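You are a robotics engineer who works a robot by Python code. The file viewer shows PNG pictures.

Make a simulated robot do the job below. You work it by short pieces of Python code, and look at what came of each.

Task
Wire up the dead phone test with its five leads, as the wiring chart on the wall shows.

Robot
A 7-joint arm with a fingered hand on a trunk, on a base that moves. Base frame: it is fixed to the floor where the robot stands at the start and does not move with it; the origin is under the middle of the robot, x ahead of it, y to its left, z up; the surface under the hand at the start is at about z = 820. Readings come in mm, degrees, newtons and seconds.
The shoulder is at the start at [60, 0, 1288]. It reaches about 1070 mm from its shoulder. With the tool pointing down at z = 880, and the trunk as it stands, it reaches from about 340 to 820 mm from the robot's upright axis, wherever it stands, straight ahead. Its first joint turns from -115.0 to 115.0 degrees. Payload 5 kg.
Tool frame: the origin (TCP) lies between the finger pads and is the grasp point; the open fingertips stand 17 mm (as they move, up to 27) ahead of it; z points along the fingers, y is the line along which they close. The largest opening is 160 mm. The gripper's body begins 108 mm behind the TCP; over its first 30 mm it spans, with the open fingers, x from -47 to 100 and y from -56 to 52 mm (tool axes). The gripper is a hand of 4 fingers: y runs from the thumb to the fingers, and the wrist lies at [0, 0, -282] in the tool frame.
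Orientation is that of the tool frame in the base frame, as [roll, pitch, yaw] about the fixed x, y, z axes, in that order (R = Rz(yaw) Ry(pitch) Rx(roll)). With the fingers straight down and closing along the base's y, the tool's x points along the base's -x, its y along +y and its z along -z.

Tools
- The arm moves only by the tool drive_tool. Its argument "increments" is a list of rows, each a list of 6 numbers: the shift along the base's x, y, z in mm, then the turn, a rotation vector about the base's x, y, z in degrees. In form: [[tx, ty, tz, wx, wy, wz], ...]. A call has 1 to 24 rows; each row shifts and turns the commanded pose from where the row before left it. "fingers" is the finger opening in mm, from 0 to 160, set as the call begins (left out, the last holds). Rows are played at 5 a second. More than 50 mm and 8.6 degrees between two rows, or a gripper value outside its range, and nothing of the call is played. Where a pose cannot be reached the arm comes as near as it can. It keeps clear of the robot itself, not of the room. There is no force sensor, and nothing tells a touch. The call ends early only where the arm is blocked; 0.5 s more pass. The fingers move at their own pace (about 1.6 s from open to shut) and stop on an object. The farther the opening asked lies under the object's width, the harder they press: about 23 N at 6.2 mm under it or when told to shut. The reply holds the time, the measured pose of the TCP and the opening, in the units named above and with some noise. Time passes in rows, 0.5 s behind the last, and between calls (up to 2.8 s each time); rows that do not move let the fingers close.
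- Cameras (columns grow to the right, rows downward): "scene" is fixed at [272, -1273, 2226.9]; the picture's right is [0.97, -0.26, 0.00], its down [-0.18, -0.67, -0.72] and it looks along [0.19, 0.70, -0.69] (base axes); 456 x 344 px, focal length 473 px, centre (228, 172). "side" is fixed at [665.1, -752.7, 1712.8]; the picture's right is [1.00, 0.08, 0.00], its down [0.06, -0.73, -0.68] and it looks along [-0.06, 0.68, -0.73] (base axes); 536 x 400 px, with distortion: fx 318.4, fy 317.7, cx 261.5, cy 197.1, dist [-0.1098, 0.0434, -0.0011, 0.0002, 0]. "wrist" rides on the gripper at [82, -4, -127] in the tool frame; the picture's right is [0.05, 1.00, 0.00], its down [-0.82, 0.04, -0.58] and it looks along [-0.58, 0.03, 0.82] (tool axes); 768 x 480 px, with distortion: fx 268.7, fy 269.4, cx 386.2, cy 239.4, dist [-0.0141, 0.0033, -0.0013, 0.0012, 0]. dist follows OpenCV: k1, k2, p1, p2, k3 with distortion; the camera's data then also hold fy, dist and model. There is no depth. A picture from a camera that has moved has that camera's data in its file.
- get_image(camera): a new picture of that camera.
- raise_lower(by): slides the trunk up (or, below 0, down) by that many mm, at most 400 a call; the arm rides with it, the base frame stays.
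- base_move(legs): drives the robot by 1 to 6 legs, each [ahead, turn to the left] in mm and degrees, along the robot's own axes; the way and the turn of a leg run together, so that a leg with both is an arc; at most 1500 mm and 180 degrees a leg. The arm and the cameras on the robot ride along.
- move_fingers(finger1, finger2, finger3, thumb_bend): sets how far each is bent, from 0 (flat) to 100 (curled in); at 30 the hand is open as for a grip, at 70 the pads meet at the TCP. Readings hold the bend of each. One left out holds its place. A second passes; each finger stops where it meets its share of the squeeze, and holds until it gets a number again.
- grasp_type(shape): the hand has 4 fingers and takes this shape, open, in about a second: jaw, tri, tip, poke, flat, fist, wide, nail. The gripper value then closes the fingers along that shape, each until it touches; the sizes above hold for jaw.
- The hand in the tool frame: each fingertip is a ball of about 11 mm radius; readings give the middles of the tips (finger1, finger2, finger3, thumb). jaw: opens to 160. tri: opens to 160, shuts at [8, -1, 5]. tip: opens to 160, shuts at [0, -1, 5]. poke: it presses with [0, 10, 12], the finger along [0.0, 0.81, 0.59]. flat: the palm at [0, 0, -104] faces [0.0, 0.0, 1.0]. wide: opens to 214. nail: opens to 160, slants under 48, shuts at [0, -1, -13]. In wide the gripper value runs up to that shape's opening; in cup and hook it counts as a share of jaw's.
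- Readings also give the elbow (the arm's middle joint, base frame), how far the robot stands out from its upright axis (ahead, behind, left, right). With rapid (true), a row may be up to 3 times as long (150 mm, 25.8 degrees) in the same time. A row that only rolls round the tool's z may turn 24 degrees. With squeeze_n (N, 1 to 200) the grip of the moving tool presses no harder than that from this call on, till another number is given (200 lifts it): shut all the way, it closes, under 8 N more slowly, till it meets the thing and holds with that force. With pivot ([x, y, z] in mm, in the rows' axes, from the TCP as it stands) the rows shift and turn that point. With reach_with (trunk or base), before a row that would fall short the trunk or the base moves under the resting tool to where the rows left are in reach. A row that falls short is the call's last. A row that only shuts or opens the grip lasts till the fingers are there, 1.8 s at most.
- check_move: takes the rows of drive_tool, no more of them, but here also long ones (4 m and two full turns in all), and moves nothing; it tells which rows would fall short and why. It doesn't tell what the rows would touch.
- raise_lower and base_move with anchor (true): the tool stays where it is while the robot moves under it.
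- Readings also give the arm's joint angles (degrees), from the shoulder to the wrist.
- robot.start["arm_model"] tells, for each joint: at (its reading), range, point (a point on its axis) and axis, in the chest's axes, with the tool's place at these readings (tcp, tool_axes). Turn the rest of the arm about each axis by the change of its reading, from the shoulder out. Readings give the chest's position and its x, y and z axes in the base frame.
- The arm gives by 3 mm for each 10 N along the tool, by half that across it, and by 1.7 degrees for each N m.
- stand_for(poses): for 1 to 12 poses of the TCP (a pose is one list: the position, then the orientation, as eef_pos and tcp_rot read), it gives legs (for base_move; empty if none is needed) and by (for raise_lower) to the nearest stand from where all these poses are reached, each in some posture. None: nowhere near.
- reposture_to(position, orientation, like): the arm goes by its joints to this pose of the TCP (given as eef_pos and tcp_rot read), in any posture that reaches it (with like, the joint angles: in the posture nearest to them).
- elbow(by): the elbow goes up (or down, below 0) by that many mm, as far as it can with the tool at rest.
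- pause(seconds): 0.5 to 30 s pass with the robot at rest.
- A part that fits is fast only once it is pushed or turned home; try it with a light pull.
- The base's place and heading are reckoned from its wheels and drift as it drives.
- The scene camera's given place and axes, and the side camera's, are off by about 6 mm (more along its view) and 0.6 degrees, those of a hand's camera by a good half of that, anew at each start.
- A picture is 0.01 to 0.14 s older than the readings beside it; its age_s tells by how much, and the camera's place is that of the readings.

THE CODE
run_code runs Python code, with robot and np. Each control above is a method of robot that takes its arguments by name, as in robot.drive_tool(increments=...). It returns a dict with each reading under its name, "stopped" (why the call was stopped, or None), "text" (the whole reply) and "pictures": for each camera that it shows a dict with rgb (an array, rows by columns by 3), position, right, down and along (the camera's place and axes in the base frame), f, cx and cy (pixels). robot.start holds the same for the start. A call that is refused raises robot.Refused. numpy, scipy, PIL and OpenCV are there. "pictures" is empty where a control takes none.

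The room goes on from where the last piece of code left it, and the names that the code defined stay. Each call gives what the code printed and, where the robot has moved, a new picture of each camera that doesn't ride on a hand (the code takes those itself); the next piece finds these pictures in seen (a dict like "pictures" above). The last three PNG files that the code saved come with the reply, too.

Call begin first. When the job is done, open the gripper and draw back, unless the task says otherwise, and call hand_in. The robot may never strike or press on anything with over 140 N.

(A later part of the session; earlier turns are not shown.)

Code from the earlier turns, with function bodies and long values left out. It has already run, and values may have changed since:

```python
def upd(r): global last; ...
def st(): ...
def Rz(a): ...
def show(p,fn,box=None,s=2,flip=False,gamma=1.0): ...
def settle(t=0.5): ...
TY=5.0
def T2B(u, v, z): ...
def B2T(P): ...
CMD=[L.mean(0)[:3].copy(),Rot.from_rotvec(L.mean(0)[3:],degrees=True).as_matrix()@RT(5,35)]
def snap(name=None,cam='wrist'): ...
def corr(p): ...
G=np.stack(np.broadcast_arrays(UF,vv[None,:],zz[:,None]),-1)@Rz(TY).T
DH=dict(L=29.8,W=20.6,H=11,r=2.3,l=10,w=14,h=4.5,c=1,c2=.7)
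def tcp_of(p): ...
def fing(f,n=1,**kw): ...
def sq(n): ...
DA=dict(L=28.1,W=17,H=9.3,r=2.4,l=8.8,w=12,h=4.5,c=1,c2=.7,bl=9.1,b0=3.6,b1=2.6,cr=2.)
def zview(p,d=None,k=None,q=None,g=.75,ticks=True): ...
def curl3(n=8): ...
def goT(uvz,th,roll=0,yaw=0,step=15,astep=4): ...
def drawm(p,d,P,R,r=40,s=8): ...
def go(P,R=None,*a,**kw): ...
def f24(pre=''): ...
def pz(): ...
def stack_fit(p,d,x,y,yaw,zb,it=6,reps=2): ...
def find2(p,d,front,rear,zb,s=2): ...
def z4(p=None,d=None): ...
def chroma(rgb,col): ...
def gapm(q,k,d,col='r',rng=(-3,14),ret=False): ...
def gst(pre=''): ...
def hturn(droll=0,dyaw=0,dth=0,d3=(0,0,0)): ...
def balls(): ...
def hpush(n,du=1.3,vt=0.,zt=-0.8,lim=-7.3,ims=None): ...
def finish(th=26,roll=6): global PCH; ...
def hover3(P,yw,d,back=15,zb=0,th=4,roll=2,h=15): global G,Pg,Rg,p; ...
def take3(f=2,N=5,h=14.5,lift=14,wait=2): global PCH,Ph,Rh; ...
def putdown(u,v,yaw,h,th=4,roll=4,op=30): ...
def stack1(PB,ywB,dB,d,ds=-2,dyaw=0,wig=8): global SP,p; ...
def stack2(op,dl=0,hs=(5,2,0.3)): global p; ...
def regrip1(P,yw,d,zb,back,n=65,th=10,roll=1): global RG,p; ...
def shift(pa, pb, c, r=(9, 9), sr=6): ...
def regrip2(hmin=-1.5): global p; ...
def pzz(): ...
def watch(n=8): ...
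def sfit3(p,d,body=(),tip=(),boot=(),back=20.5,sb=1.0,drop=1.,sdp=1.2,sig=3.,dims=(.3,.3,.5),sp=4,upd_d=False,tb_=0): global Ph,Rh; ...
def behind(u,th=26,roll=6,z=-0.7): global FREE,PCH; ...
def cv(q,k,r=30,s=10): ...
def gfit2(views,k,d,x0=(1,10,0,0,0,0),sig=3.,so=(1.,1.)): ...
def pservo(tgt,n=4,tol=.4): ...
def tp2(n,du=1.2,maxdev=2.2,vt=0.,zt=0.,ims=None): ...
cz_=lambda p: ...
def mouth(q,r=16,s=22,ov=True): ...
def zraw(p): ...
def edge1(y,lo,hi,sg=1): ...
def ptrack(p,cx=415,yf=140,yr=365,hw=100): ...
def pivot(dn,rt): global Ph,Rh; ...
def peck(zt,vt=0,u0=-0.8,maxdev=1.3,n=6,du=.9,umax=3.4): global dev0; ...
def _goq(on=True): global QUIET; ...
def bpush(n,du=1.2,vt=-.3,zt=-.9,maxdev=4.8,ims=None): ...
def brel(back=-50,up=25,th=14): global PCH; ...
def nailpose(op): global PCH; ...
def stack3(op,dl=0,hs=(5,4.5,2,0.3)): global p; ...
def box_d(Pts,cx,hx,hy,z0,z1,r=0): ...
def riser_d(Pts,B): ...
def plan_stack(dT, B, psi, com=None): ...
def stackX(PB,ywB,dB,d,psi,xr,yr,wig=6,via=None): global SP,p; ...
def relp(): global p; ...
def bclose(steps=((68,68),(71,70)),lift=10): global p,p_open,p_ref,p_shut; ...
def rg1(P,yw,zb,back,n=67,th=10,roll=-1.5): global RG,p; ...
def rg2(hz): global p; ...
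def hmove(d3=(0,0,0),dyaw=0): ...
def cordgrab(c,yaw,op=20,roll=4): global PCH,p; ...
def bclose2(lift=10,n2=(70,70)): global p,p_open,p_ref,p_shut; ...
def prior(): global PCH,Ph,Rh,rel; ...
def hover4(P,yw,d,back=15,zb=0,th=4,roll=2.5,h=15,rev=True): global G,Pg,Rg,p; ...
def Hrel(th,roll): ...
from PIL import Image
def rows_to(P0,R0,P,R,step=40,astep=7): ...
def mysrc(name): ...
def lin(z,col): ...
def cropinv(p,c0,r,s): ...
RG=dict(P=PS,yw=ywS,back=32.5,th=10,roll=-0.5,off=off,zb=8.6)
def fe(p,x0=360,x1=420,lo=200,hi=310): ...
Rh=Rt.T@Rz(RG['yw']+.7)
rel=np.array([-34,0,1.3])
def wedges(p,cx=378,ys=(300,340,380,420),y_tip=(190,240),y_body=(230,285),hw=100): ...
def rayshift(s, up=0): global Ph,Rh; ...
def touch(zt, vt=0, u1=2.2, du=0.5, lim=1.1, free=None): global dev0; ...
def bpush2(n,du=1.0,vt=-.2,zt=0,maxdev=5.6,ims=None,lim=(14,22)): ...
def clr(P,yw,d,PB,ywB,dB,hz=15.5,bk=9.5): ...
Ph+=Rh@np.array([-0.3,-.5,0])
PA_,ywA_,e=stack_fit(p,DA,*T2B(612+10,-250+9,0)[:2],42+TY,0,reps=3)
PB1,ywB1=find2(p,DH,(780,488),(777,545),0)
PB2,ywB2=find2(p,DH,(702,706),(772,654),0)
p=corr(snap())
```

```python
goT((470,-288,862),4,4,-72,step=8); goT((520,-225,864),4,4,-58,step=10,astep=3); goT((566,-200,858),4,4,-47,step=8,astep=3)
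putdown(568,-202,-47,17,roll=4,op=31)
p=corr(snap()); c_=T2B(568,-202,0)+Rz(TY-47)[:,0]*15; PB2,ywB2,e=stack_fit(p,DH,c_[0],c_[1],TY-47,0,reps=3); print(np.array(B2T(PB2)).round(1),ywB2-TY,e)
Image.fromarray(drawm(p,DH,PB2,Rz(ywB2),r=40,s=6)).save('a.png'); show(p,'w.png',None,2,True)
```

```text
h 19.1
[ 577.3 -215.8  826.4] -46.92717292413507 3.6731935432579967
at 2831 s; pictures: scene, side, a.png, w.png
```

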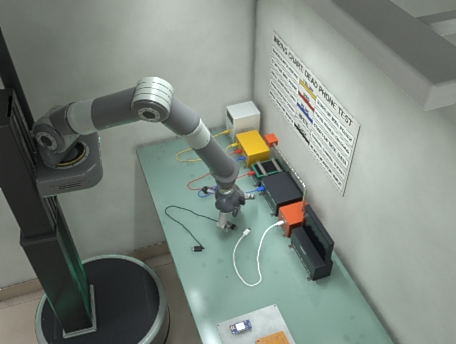

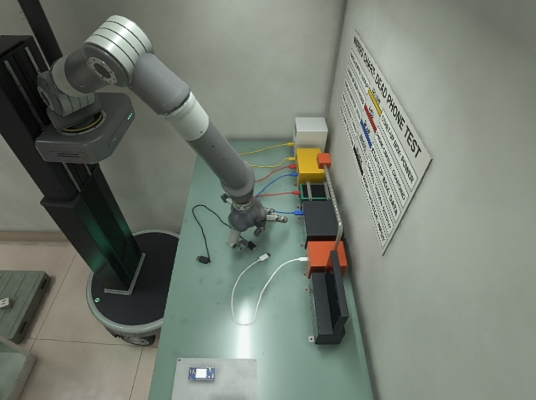

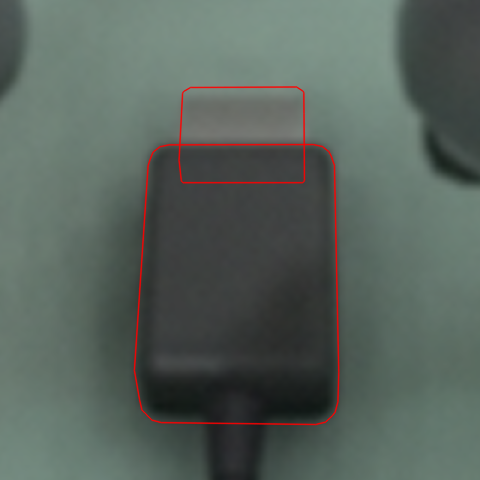

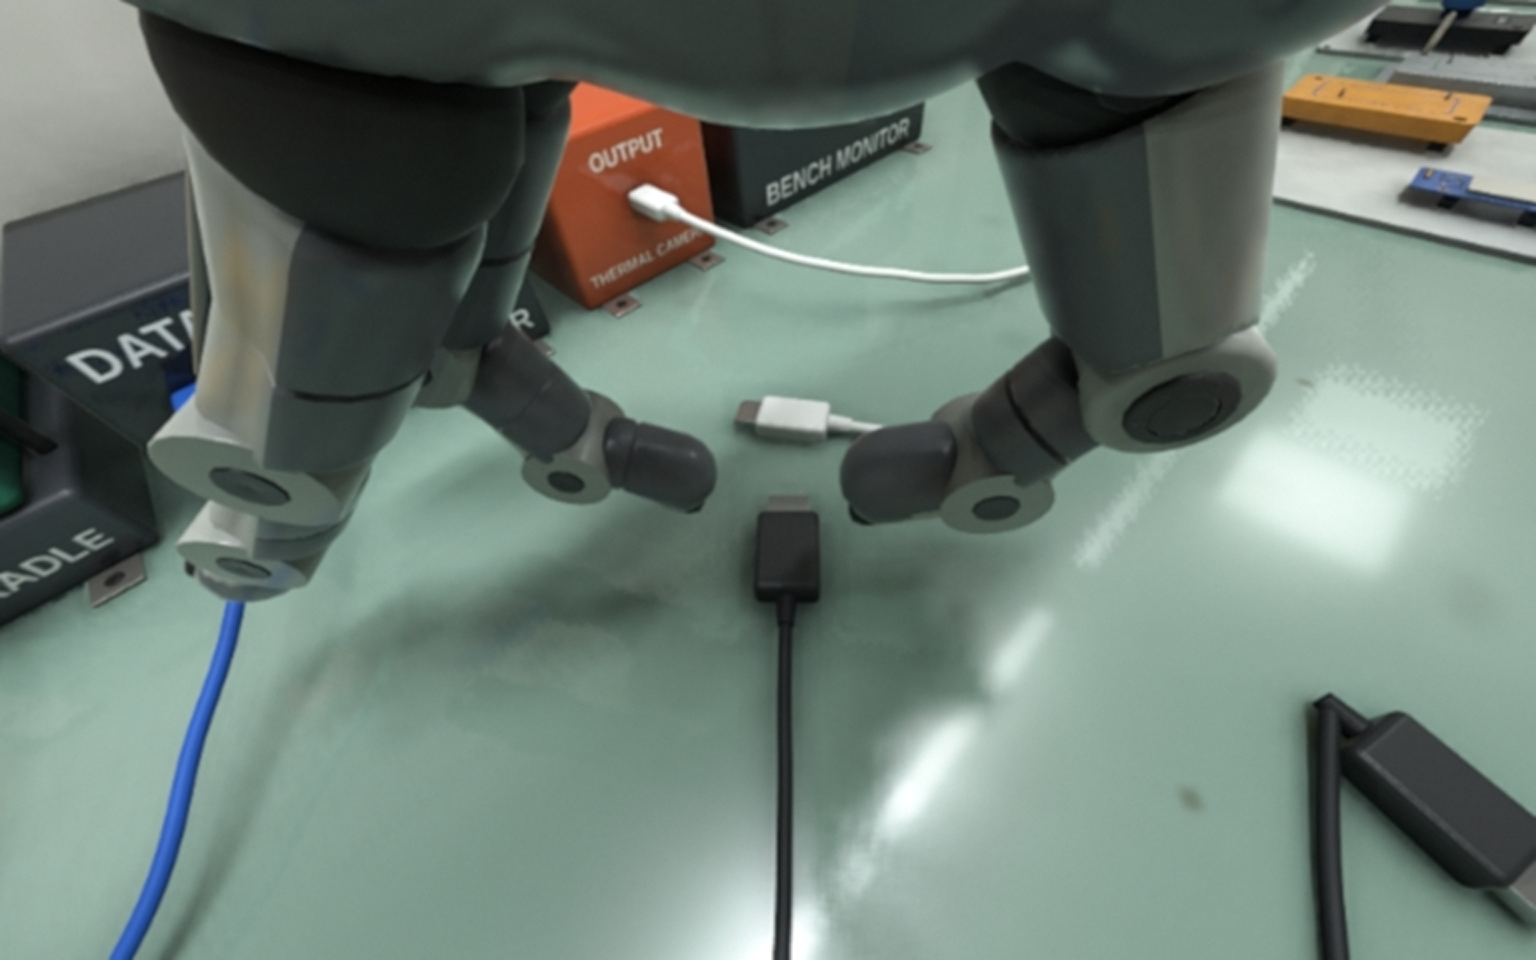

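```python
d=DA; COL='w'
PA_,ywA_,e=stack_fit(p,DA,PA_[0],PA_[1],ywA_,0); print(np.array(B2T(PA_)).round(1),ywA_-TY,e)
goT((590,-230,885),4,2.5,-10,astep=7); nailpose(24); goT((605,-250,875),4,2.5,33,astep=7); settle(); p=corr(snap())
hover4(PA_,ywA_,DA,14,0,roll=3.5,rev=False)
take3(2,5,14.5); show(corr(snap()),'w.png',None,2,True)
```

```text
[ 621.5 -244.3  825.2] 32.52382226578096 5.920895170247634
  z [608.6, -177.1, 875.3] w 23.4 [1.0, 70.0, 2.0, 54.0] [[29.8, 124.3, -15.5], [0.2, 22.0, -12.1], [-30.1, 123.7, -15.1], [-0.5, -25.1, -13.9]]
seen [ 621.9 -243.6  825.2] 32.4 e 6.6 shift [0.3 0.8 0. ] off [-1.5 -2.  -0.1]
t 2844.3 pos [628.4, -195.9, 835.4] rot [176.3, 3.6, -142.5] w 23.4 J [47.4, 72.6, 38.6, 84.0, -63.8, 50.1, -131.4] elb [333.8, -262.0, 1380.0] chest [0.2, 0.1, 1292.5]
tips [array([ 516., -164.,  856.]), array([ 596., -234.,  848.]), array([ 567., -132.,  859.]), array([ 622., -273.,  846.])]
dz 1.7 h 13.9
w 11.0 [10.0, 73.0, 10.0, 57.0]
w 9.6
  z [629.3, -192.8, 835.2] w 9.6 [22.0, 73.0, 23.0, 58.0] [[29.8, 101.0, 1.5], [0.1, 13.7, -12.2], [-29.9, 100.4, 2.1], [0.1, -18.8, -13.8]]
at 2855 s; pictures: scene, side, b.png, a.png, w.png
```

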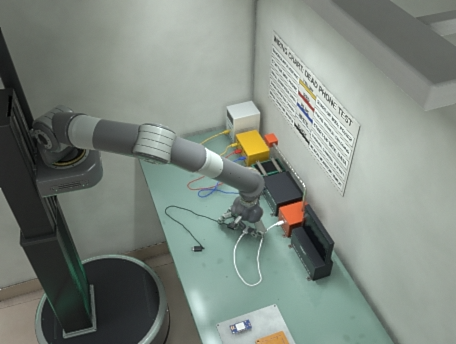

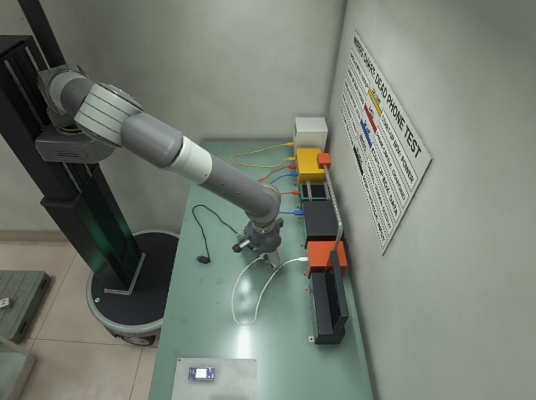

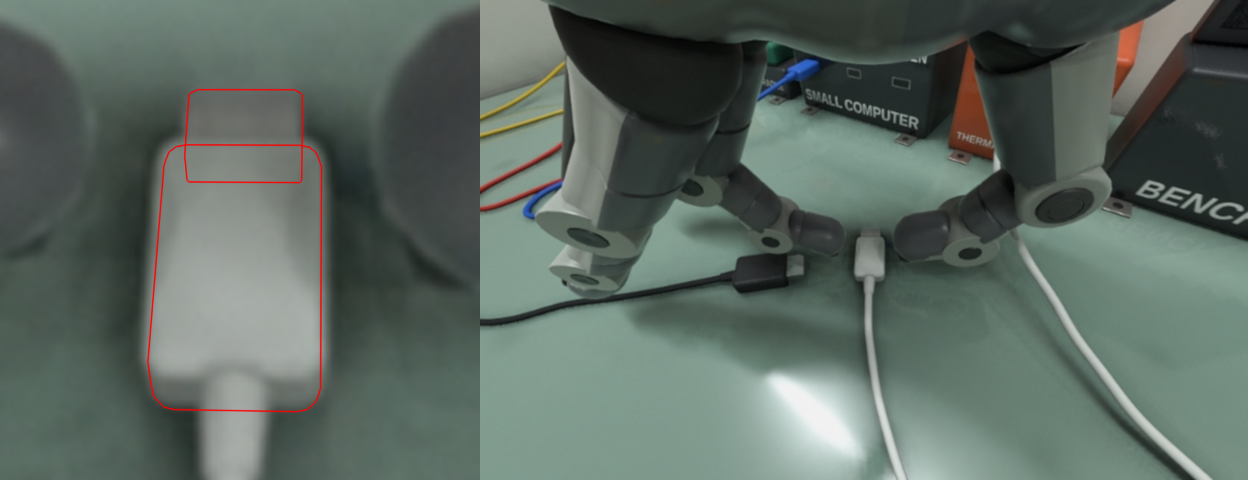

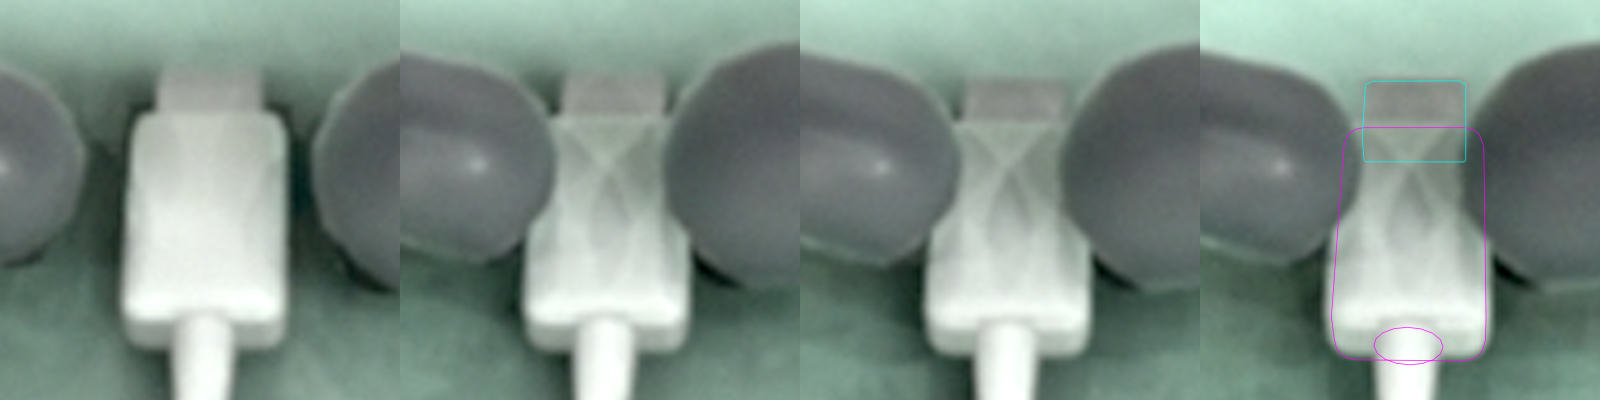

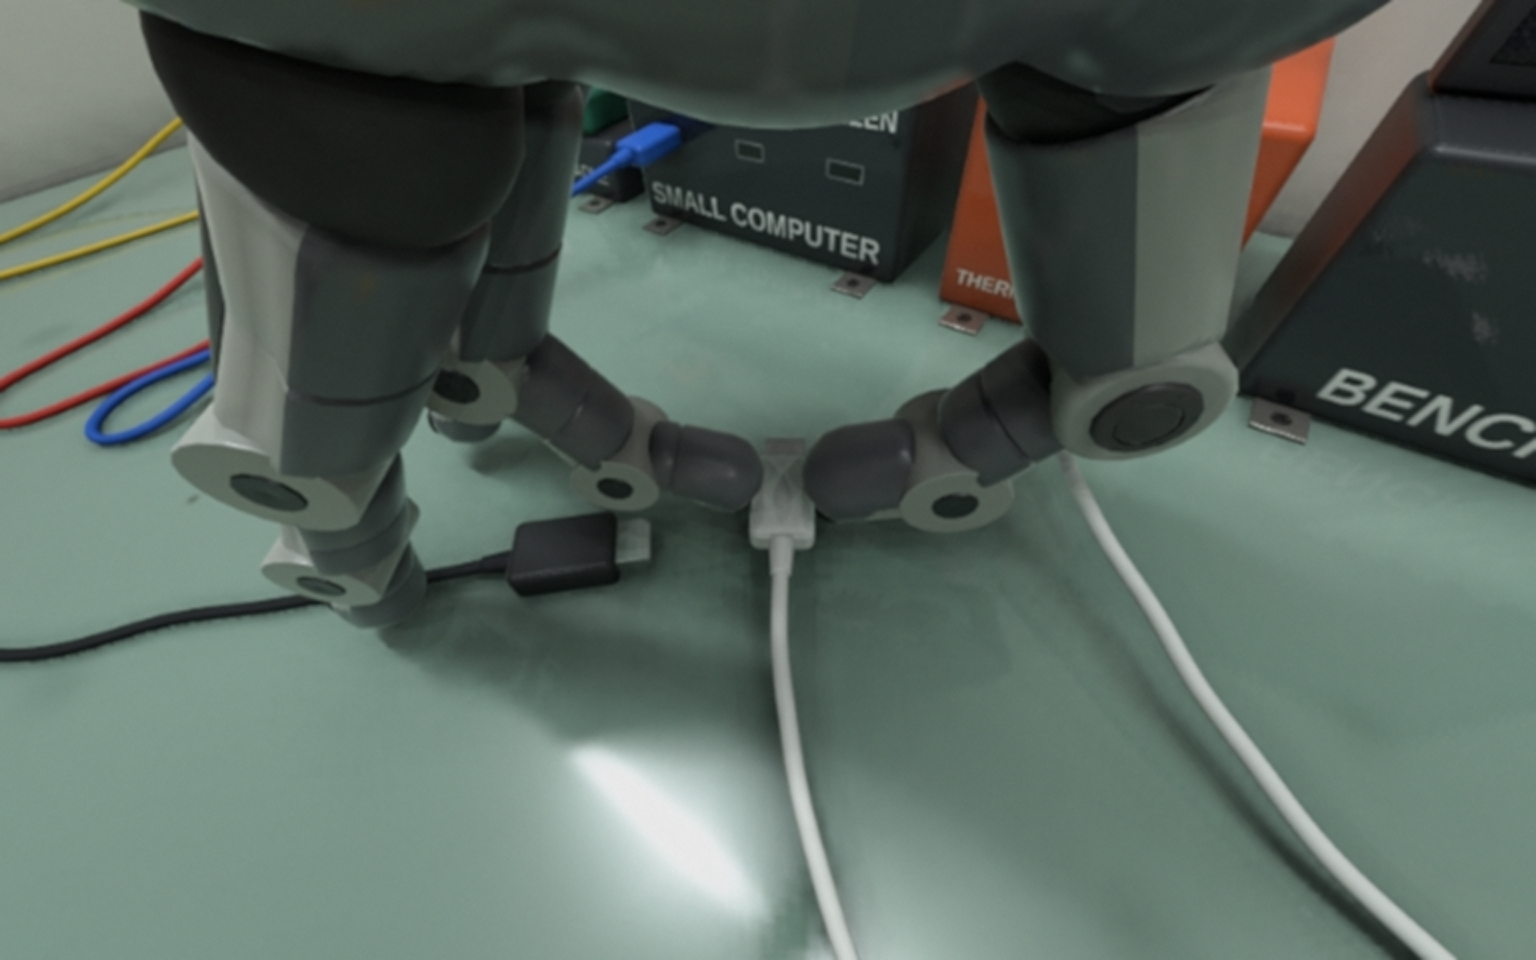

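```python
Ph+=Rh@np.array([0.6,0.2,0])
p=corr(snap()); PB2,ywB2,e=stack_fit(p,DH,PB2[0],PB2[1],ywB2,0,reps=3); print(np.array(B2T(PB2)).round(1),ywB2-TY,e)
a1=drawm(p,DH,PB2,Rz(ywB2),r=45,s=6)
goT((610,-250,866),4,3.5,33,step=8); goT((550,-222,866),4,3.5,48,step=8,astep=3)
psi=52-(ywB2-TY); ps=plan_stack(DA,DH,psi); print(psi,ps)
stackX(PB2,ywB2,DH,DA,psi,-9.5,-15.2,wig=8); show(p,'w.png',None,2,True); Image.fromarray(a1).save('a.png'); st()
```

```text
[ 578.4 -213.6  826.4] -46.478498050070485 4.455640046891686
98.47849805007048 (np.float64(7.062926633078849), np.float64(-7.0), np.float64(-15.0), np.float64(2.7), np.float64(7.1))
rel [ 0.4 -1.2 11.4]
 2860.5 [22.0, 73.0, 23.0, 58.0] [  0.1  13.7 -12.2] [  0.1 -18.8 -13.8] gap 8.5
t 2860.5 pos [585.1, -153.7, 844.6] rot [176.1, 3.5, -123.1] w 9.6 J [48.4, 68.7, 40.1, 94.8, -67.9, 48.4, -141.5] elb [326.2, -260.5, 1405.7] chest [-0.3, -0.7, 1291.5]
at 2860 s; pictures: scene, side, b.png, w.png, a.png
```

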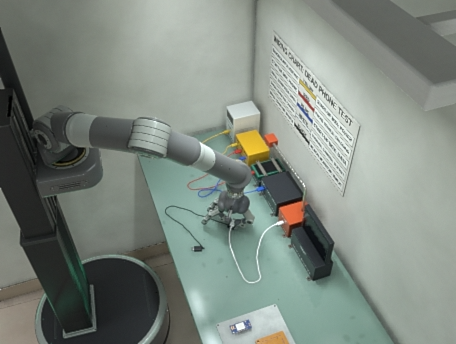

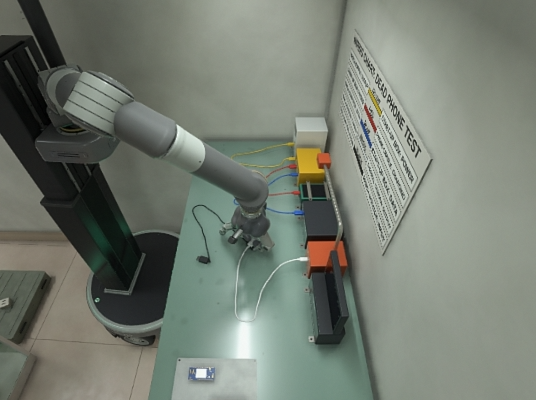

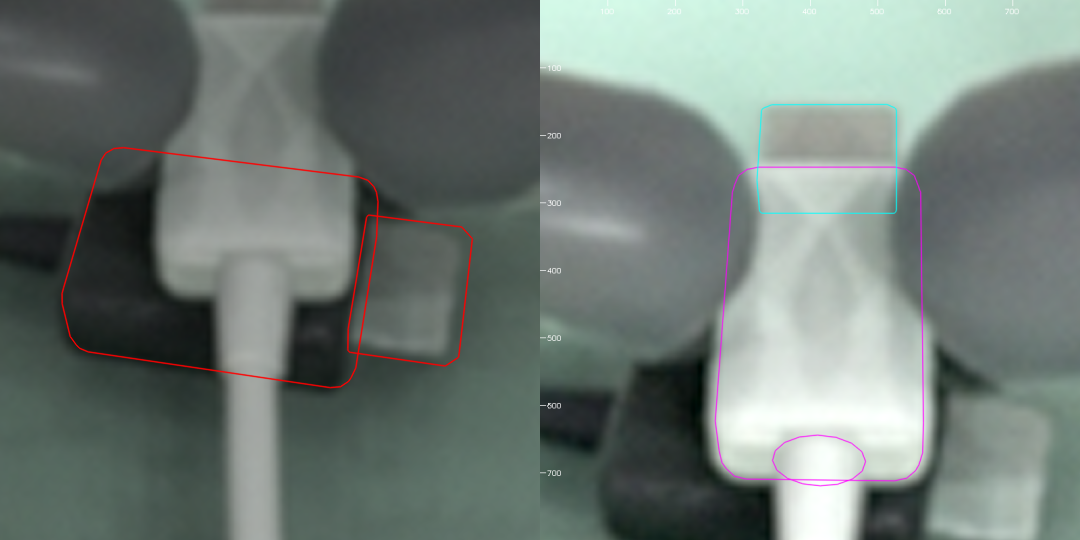

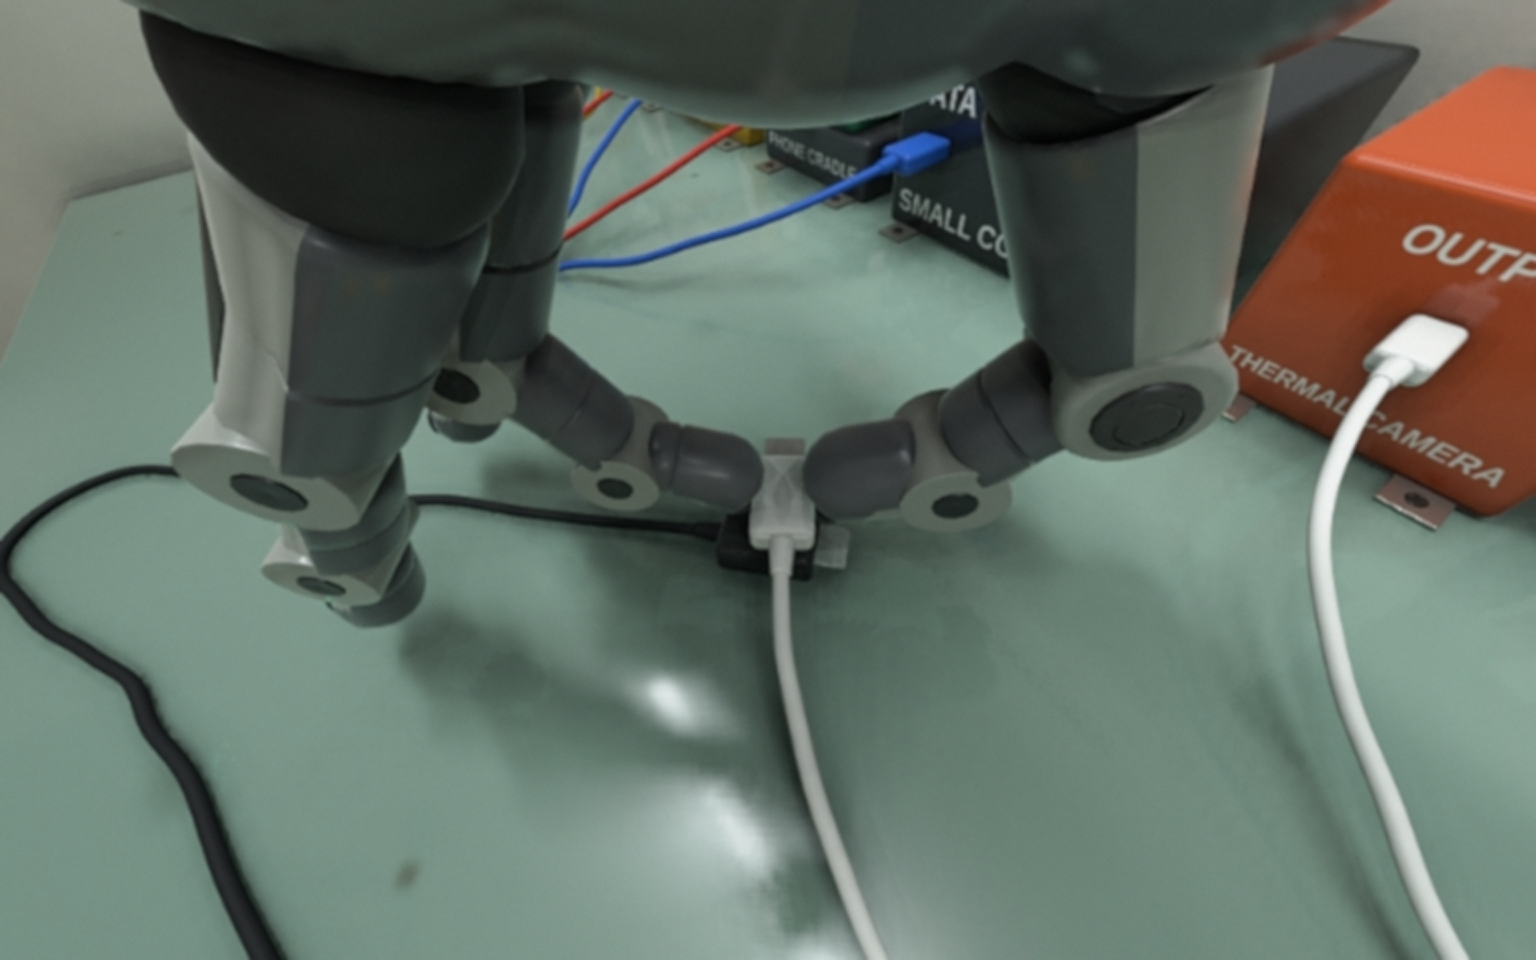

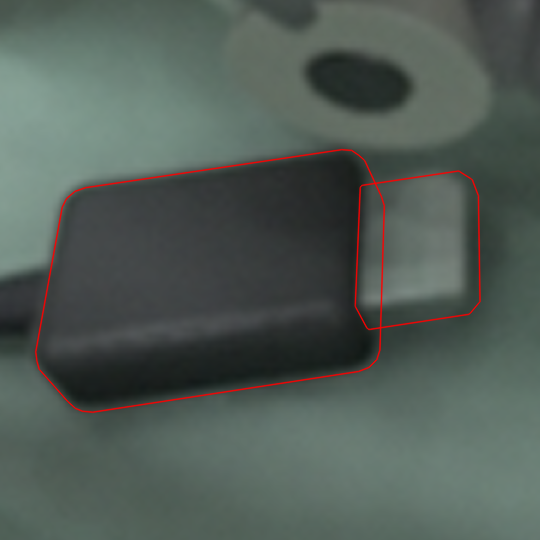

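```python
stack3(14,hs=(6,2,0.6)); a1=np.array(Image.open('a.png'))
fing(26,n=5); settle(); a2=z4(); Image.fromarray(np.hstack([a1,a2])).save('a.png')
go(CMD[0]+[0,0,25],CMD[1],step=6); sq(200); settle(); p=corr(snap())
P,yw,e=stack_fit(p,DA,SP['Pw'][0],SP['Pw'][1],ywB2+psi,10.8,reps=3); print(np.array(B2T(P)).round(1),yw-TY,e)
Image.fromarray(np.hstack([drawm(p,DA,P,Rz(yw),r=36,s=8),drawm(p,DH,PB2,Rz(ywB2),r=36,s=8)])).save('b.png')
print(clr(P,yw,DA,PB2,ywB2,DH,hz=15.5))
```

```text
6 [ 1.7 -0.2  3.9] 9.6
2 [0.5 0.9 2.9] 9.6
0.6 [ 0.5 -0.3  1.1] 9.6
[ 577.8 -192.7  836. ] 57.04758044317401 4.126542140966511
[array([ 4.6,  5.5,  6.4, 13. , 23.7]), array([-0.4,  0.7,  0.4,  9.1, 21.3])]
at 2870 s; pictures: scene, side, w.png, a.png, b.png
```

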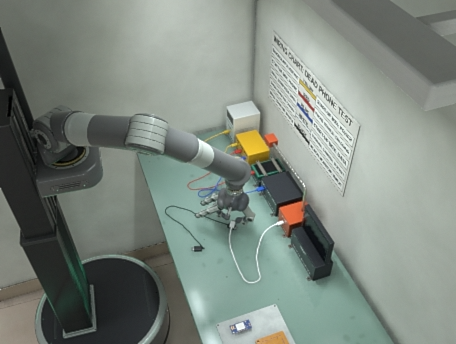

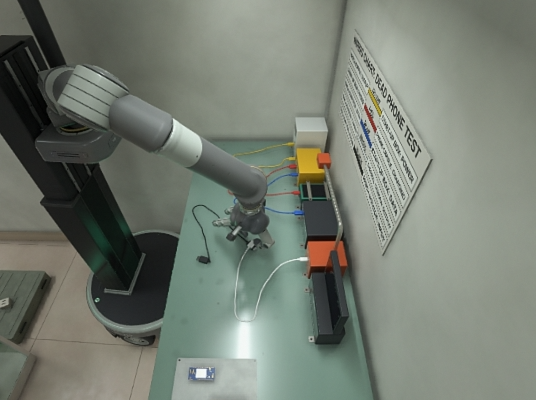

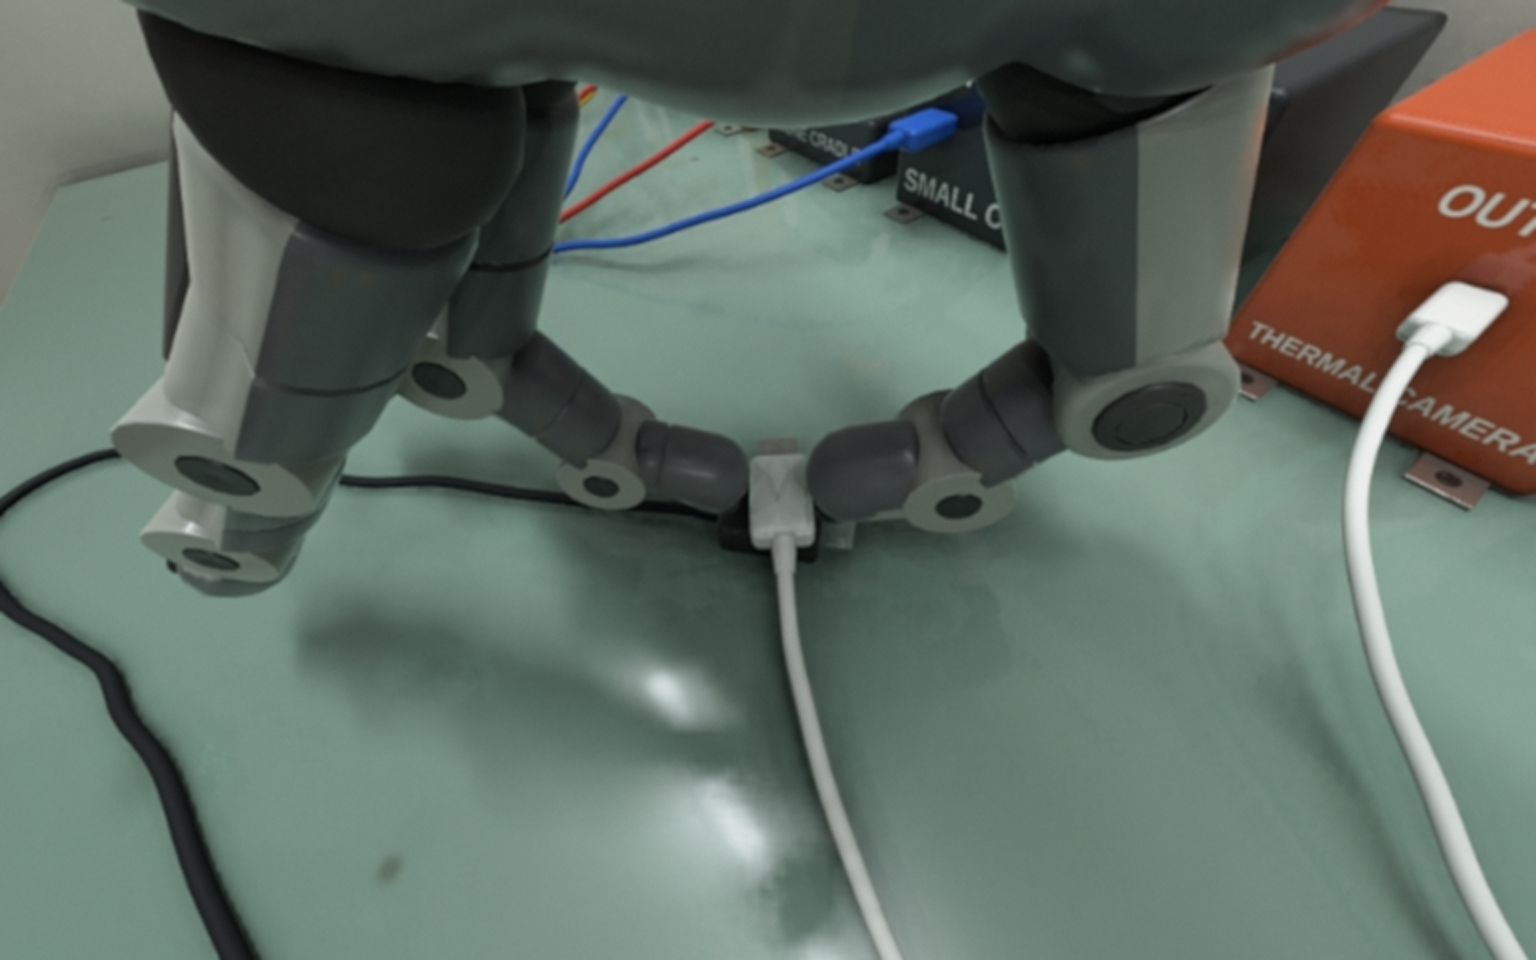

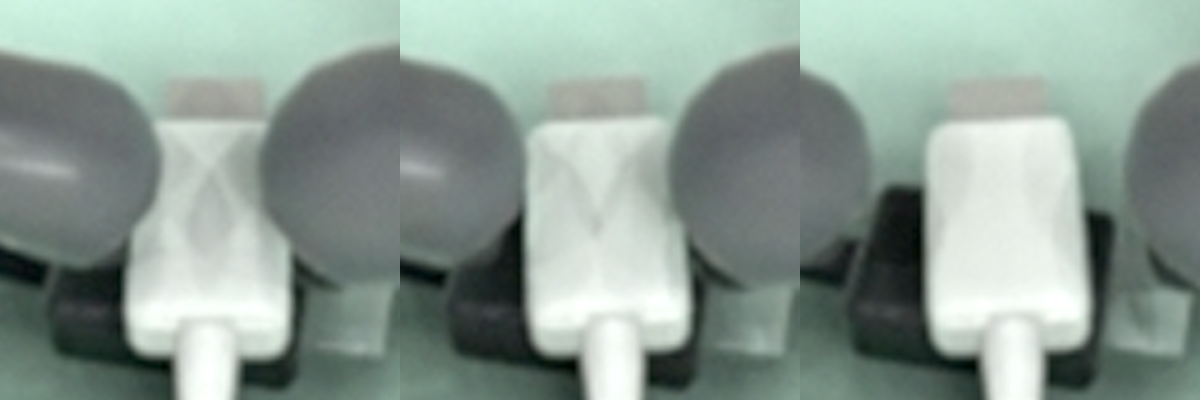

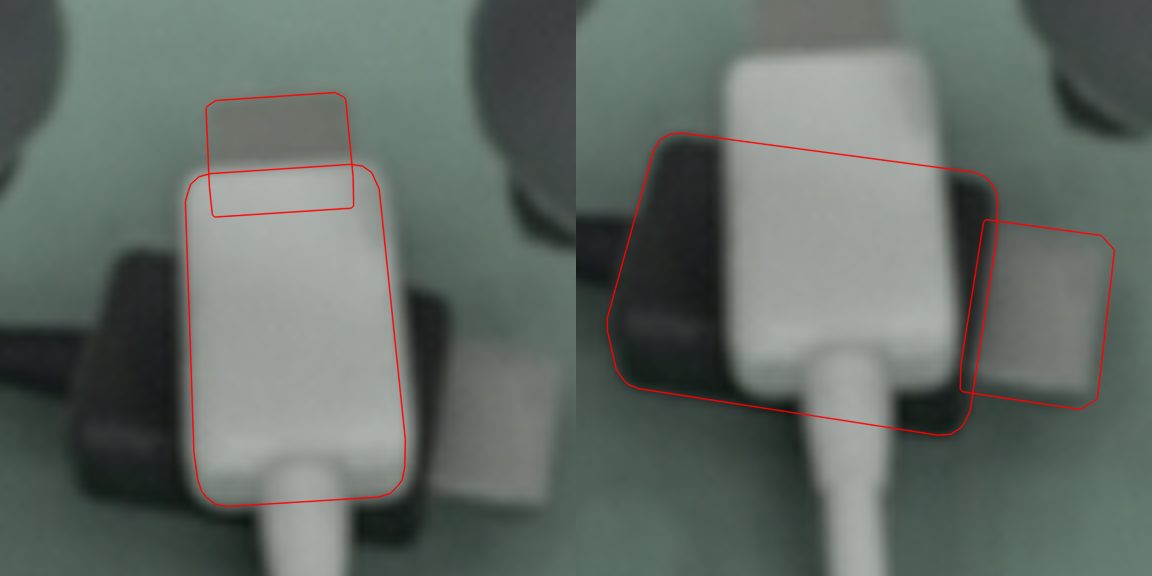

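```python
ZC=np.array([378,250])
regrip1(P,yw,DA,10.8,38.0,n=66,th=10,roll=-1.5)
curl3(4); upd(robot.move_fingers(finger2=67,thumb_bend=67)); f24()
rg2(15.3)
Pt,Rt=tcp_of(p); Rh=Rt.T@Rz(RG['yw']); Ph=Rt.T@(RG['P']-Pt)
Image.fromarray(np.hstack([zview(p),zview(p,d)])).save('a.png'); st()
```

```text
z [584.4, -155.0, 900.7] w 136.2 [0.0, 66.0, 98.0, 66.0] [[30.0, 126.1, -15.2], [-0.3, 19.1, 5.5], [-29.7, -25.3, -47.9], [-0.2, -21.6, 3.7]]
[0.45 2.13 0.  ] -0.2560962907178421 4.69631900974455 off [-0.64 -0.01  2.12]
t 2886.6 pos [573.4, -177.3, 858.5] rot [-179.1, 10.0, -117.3] w 136.2 J [56.8, 66.7, 42.0, 101.1, -67.6, 39.3, -146.9] elb [287.2, -292.5, 1421.3] chest [-0.3, -0.7, 1291.5]
curl3 1  z [573.4, -177.3, 858.5] w 136.2 [0.0, 66.0, 100.0, 66.0] [[30.0, 126.1, -15.2], [-0.3, 19.1, 5.5], [-30.2, -24.5, -52.9], [-0.2, -21.6, 3.7]]
 2888.3 [0.0, 67.0, 100.0, 67.0] [-0.1 17.4  6.1] [  0.3 -18.8   4.8] gap 12.2
pinch rel shoulder [-38.1   0.9   8.8]
z 15.6
pinch rel shoulder [-38.3   0.6   0.9]
 2896.5 [0.0, 67.0, 100.0, 67.0] [-0.1 17.4  6.1] [  0.3 -18.8   4.8] gap 12.2
t 2896.5 pos [576.4, -174.5, 842.1] rot [-179.1, 10.0, -117.3] w 134.5 J [55.7, 68.3, 40.9, 99.9, -68.2, 38.2, -146.1] elb [289.9, -292.1, 1407.4] chest [-0.3, -0.7, 1291.5]
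at 2897 s; pictures: scene, side, b.png, a.png
```

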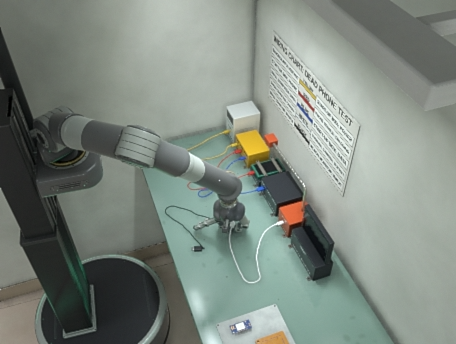

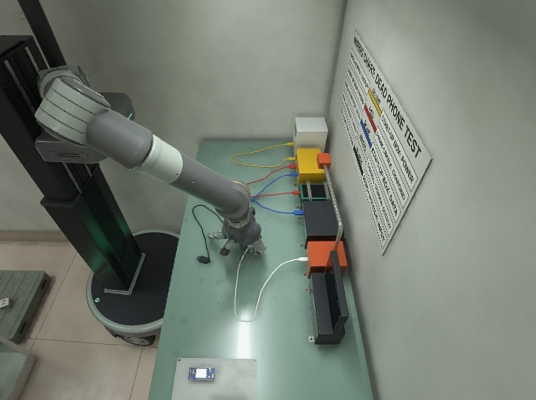

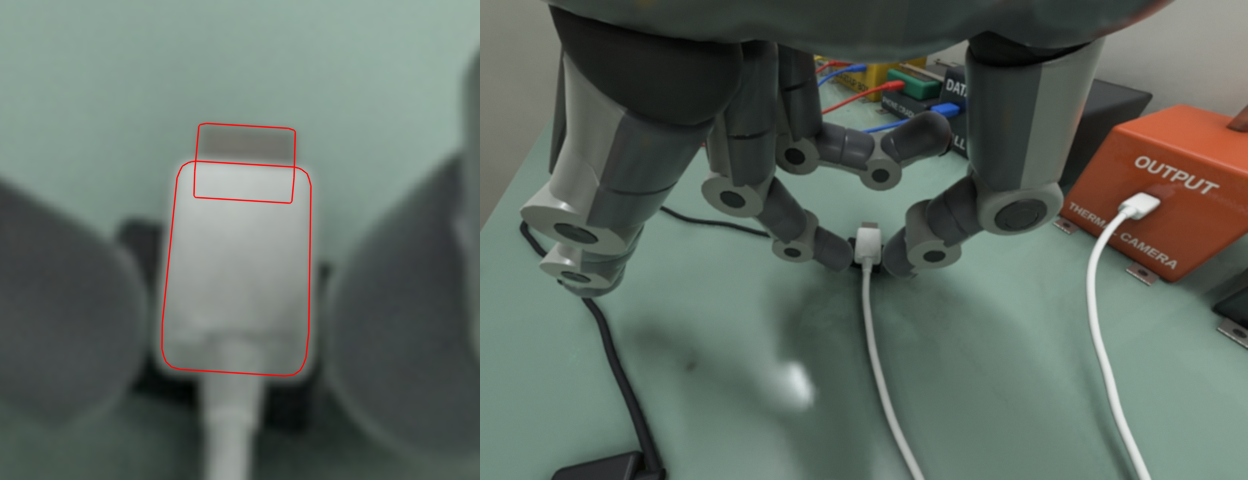

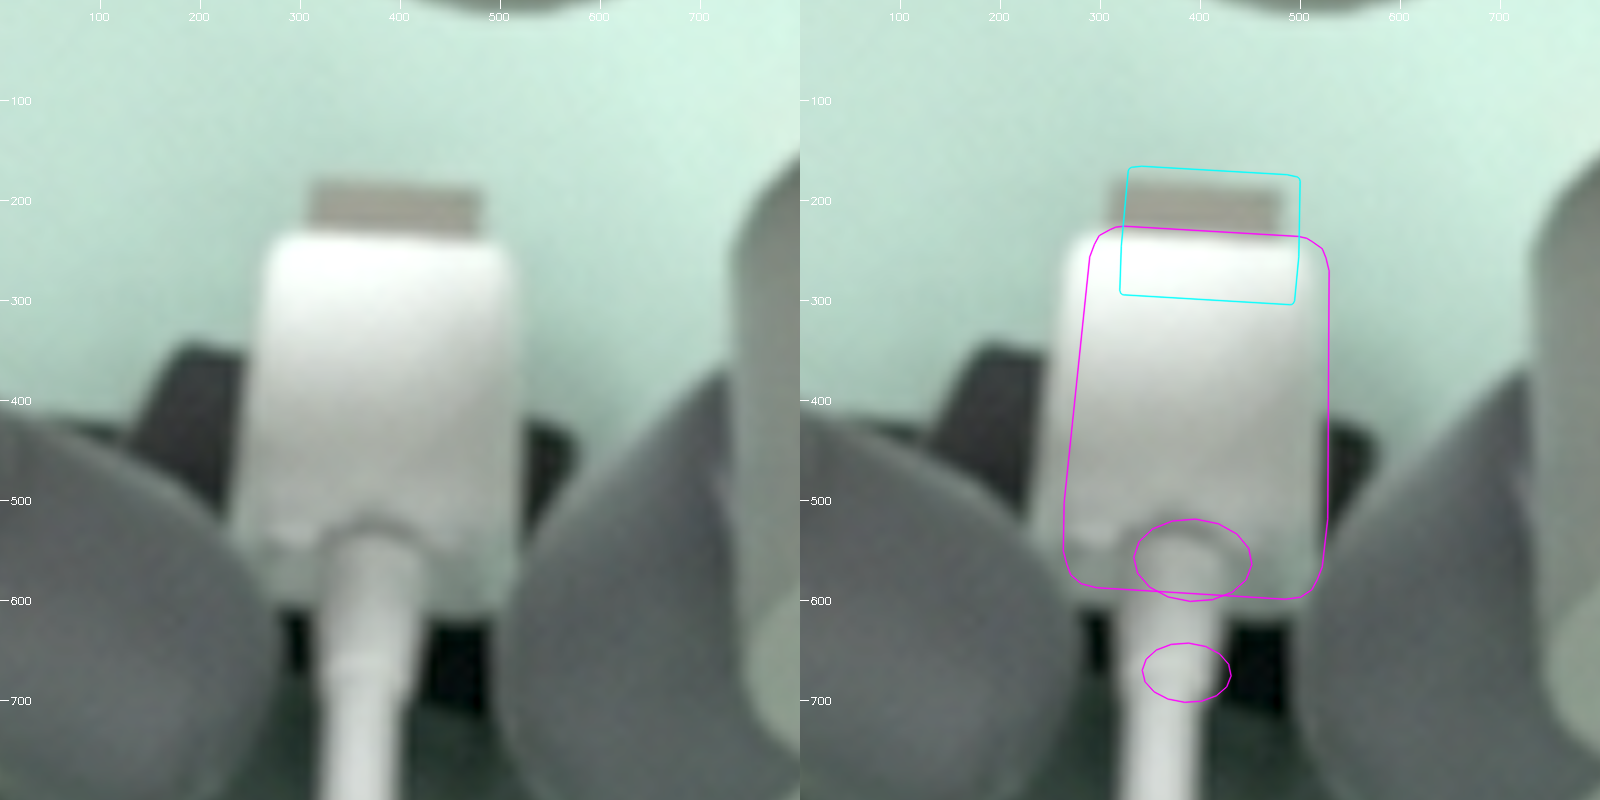

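```python
RG['P']=RG['P']+Rz(RG['yw'])@np.array([-0.8,1.2,0])
hmove((0,1.1,-0.6)); relp(); print(pzz())
bclose2()
```

```text
pinch rel shoulder [-38.5  -0.6   0.5]
15.411454460378877
 2898.7 [0.0, 69.0, 100.0, 69.0] [ 0.8 13.1  5.6] [  0.1 -15.2   4.2] gap 4.3
(13.1 5.6|-15.2 4.2) (13.1 5.6|-15.2 4.2) [0.0, 69.0, 100.0, 69.0]
 2901.0 [0.0, 69.0, 100.0, 70.0] [-0.2 10.7  7. ] [ -0.1 -13.5   3.2] gap 0.5
(10.4 5.2|-13.5 3.2) (10.4 5.2|-13.5 3.2) (10.4 5.2|-13.5 3.2) (10.4 5.2|-13.5 3.2) (10.4 5.2|-13.5 3.2) (10.4 5.2|-13.5 3.2) (10.4 5.2|-13.5 3.2) [0.0, 70.0, 100.0, 69.0]
 2910.0 [0.0, 70.0, 100.0, 69.0] [-0.4 10.4  5.2] [ -0.1 -13.5   3.2] gap -0.0
at 2910 s; pictures: scene, side, b.png, a.png
```

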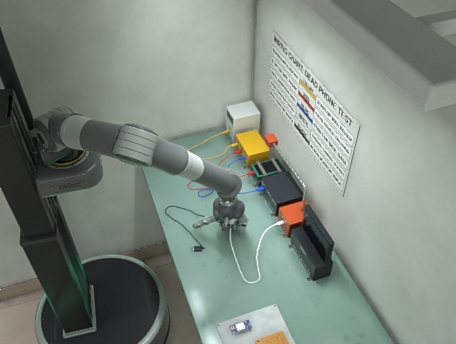

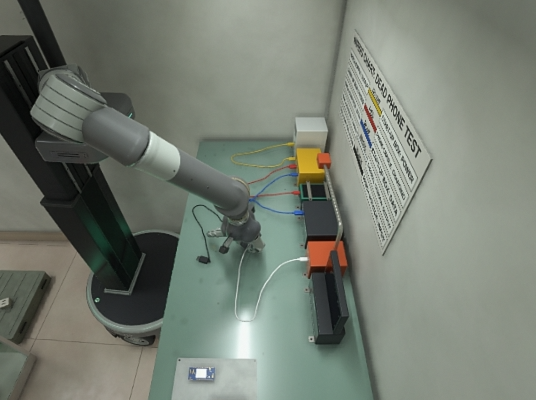

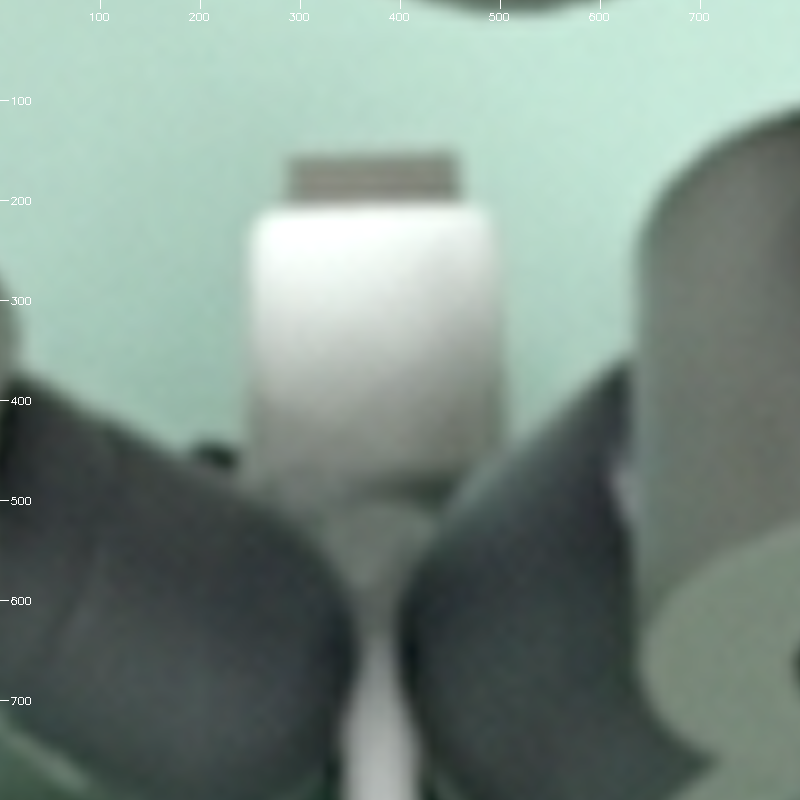

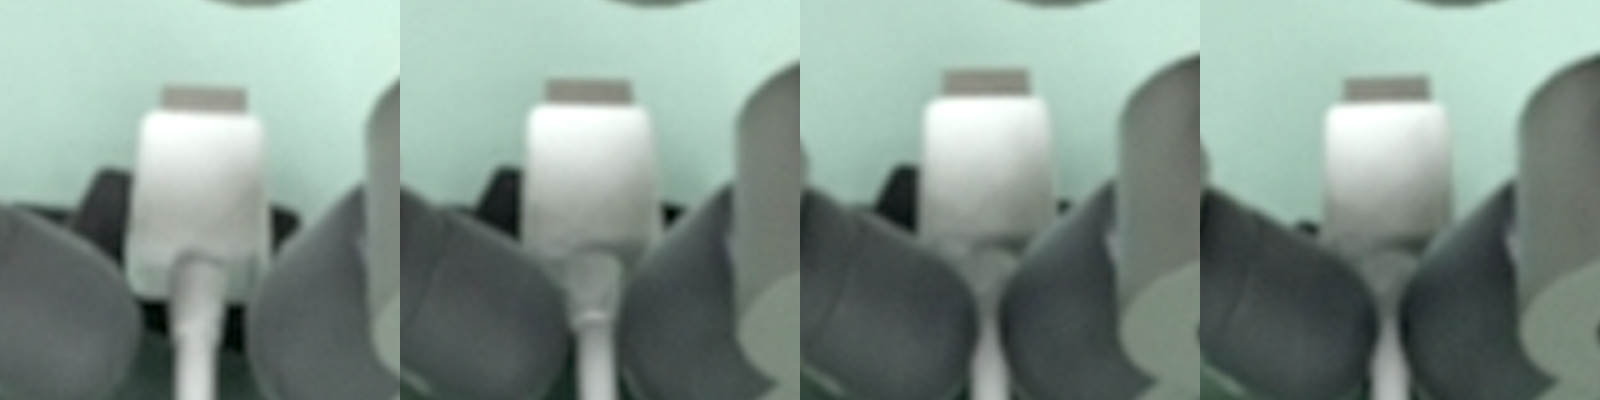

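```python
a_=prior(); print(rel)
go(CMD[0]+[0,0,15],CMD[1],step=4); go(CMD[0]+T2B(20,18,12),CMD[1],step=5); settle(2); f24(); p=p_ref=corr(snap())
body,tip=wedges(p,375,ys=(260,310,360,410),y_tip=(125,185),y_body=(180,240),hw=127)
sfit3(p,d,body=body,tip=tip,back=-rel[0]+.6,sb=1,drop=rel[2]+.4,sdp=.7,sp=2)
Image.fromarray(np.hstack([zview(p),zview(p,d)])).save('a.png')
```

```text
[-39.6  -0.7   1.8] 4.344832520257672
shoulder rel pinch [39.63  0.68 -1.85] hand tilt,roll,yaw rel plug [ 9.92 -0.87 -2.12]
[-39.63  -0.68   1.85]
 2914.7 [0.0, 70.0, 100.0, 69.0] [-0.4 10.4  5.2] [ -0.1 -13.5   3.2] gap -0.0
[[247.0, 260.0], [504.0, 260.0], [244.0, 310.0], [504.0, 310.0], [245.0, 360.0], [508.0, 360.0], [243.0, 410.0], [510.0, 410.0], [340.0, 208.0], [375.0, 206.0], [410.0, 204.0]] [[340.0, 155.0], [375.0, 155.0], [410.0, 154.0], [287.0, 180.0], [461.0, 180.0]]
res [ 2.  4.  3.  0. -0.  1. -0. -0.  0.  2.  3. -2. -2. -1.  1.  1.] sd [0.74 0.13 0.55 2.72 0.79 0.43] dims [16.85, 8.95, 27.83]
shoulder rel pinch [40.55  0.64 -1.47] hand tilt,roll,yaw rel plug [11.08  2.24 -2.27]
at 2915 s; pictures: scene, side, a.png
```

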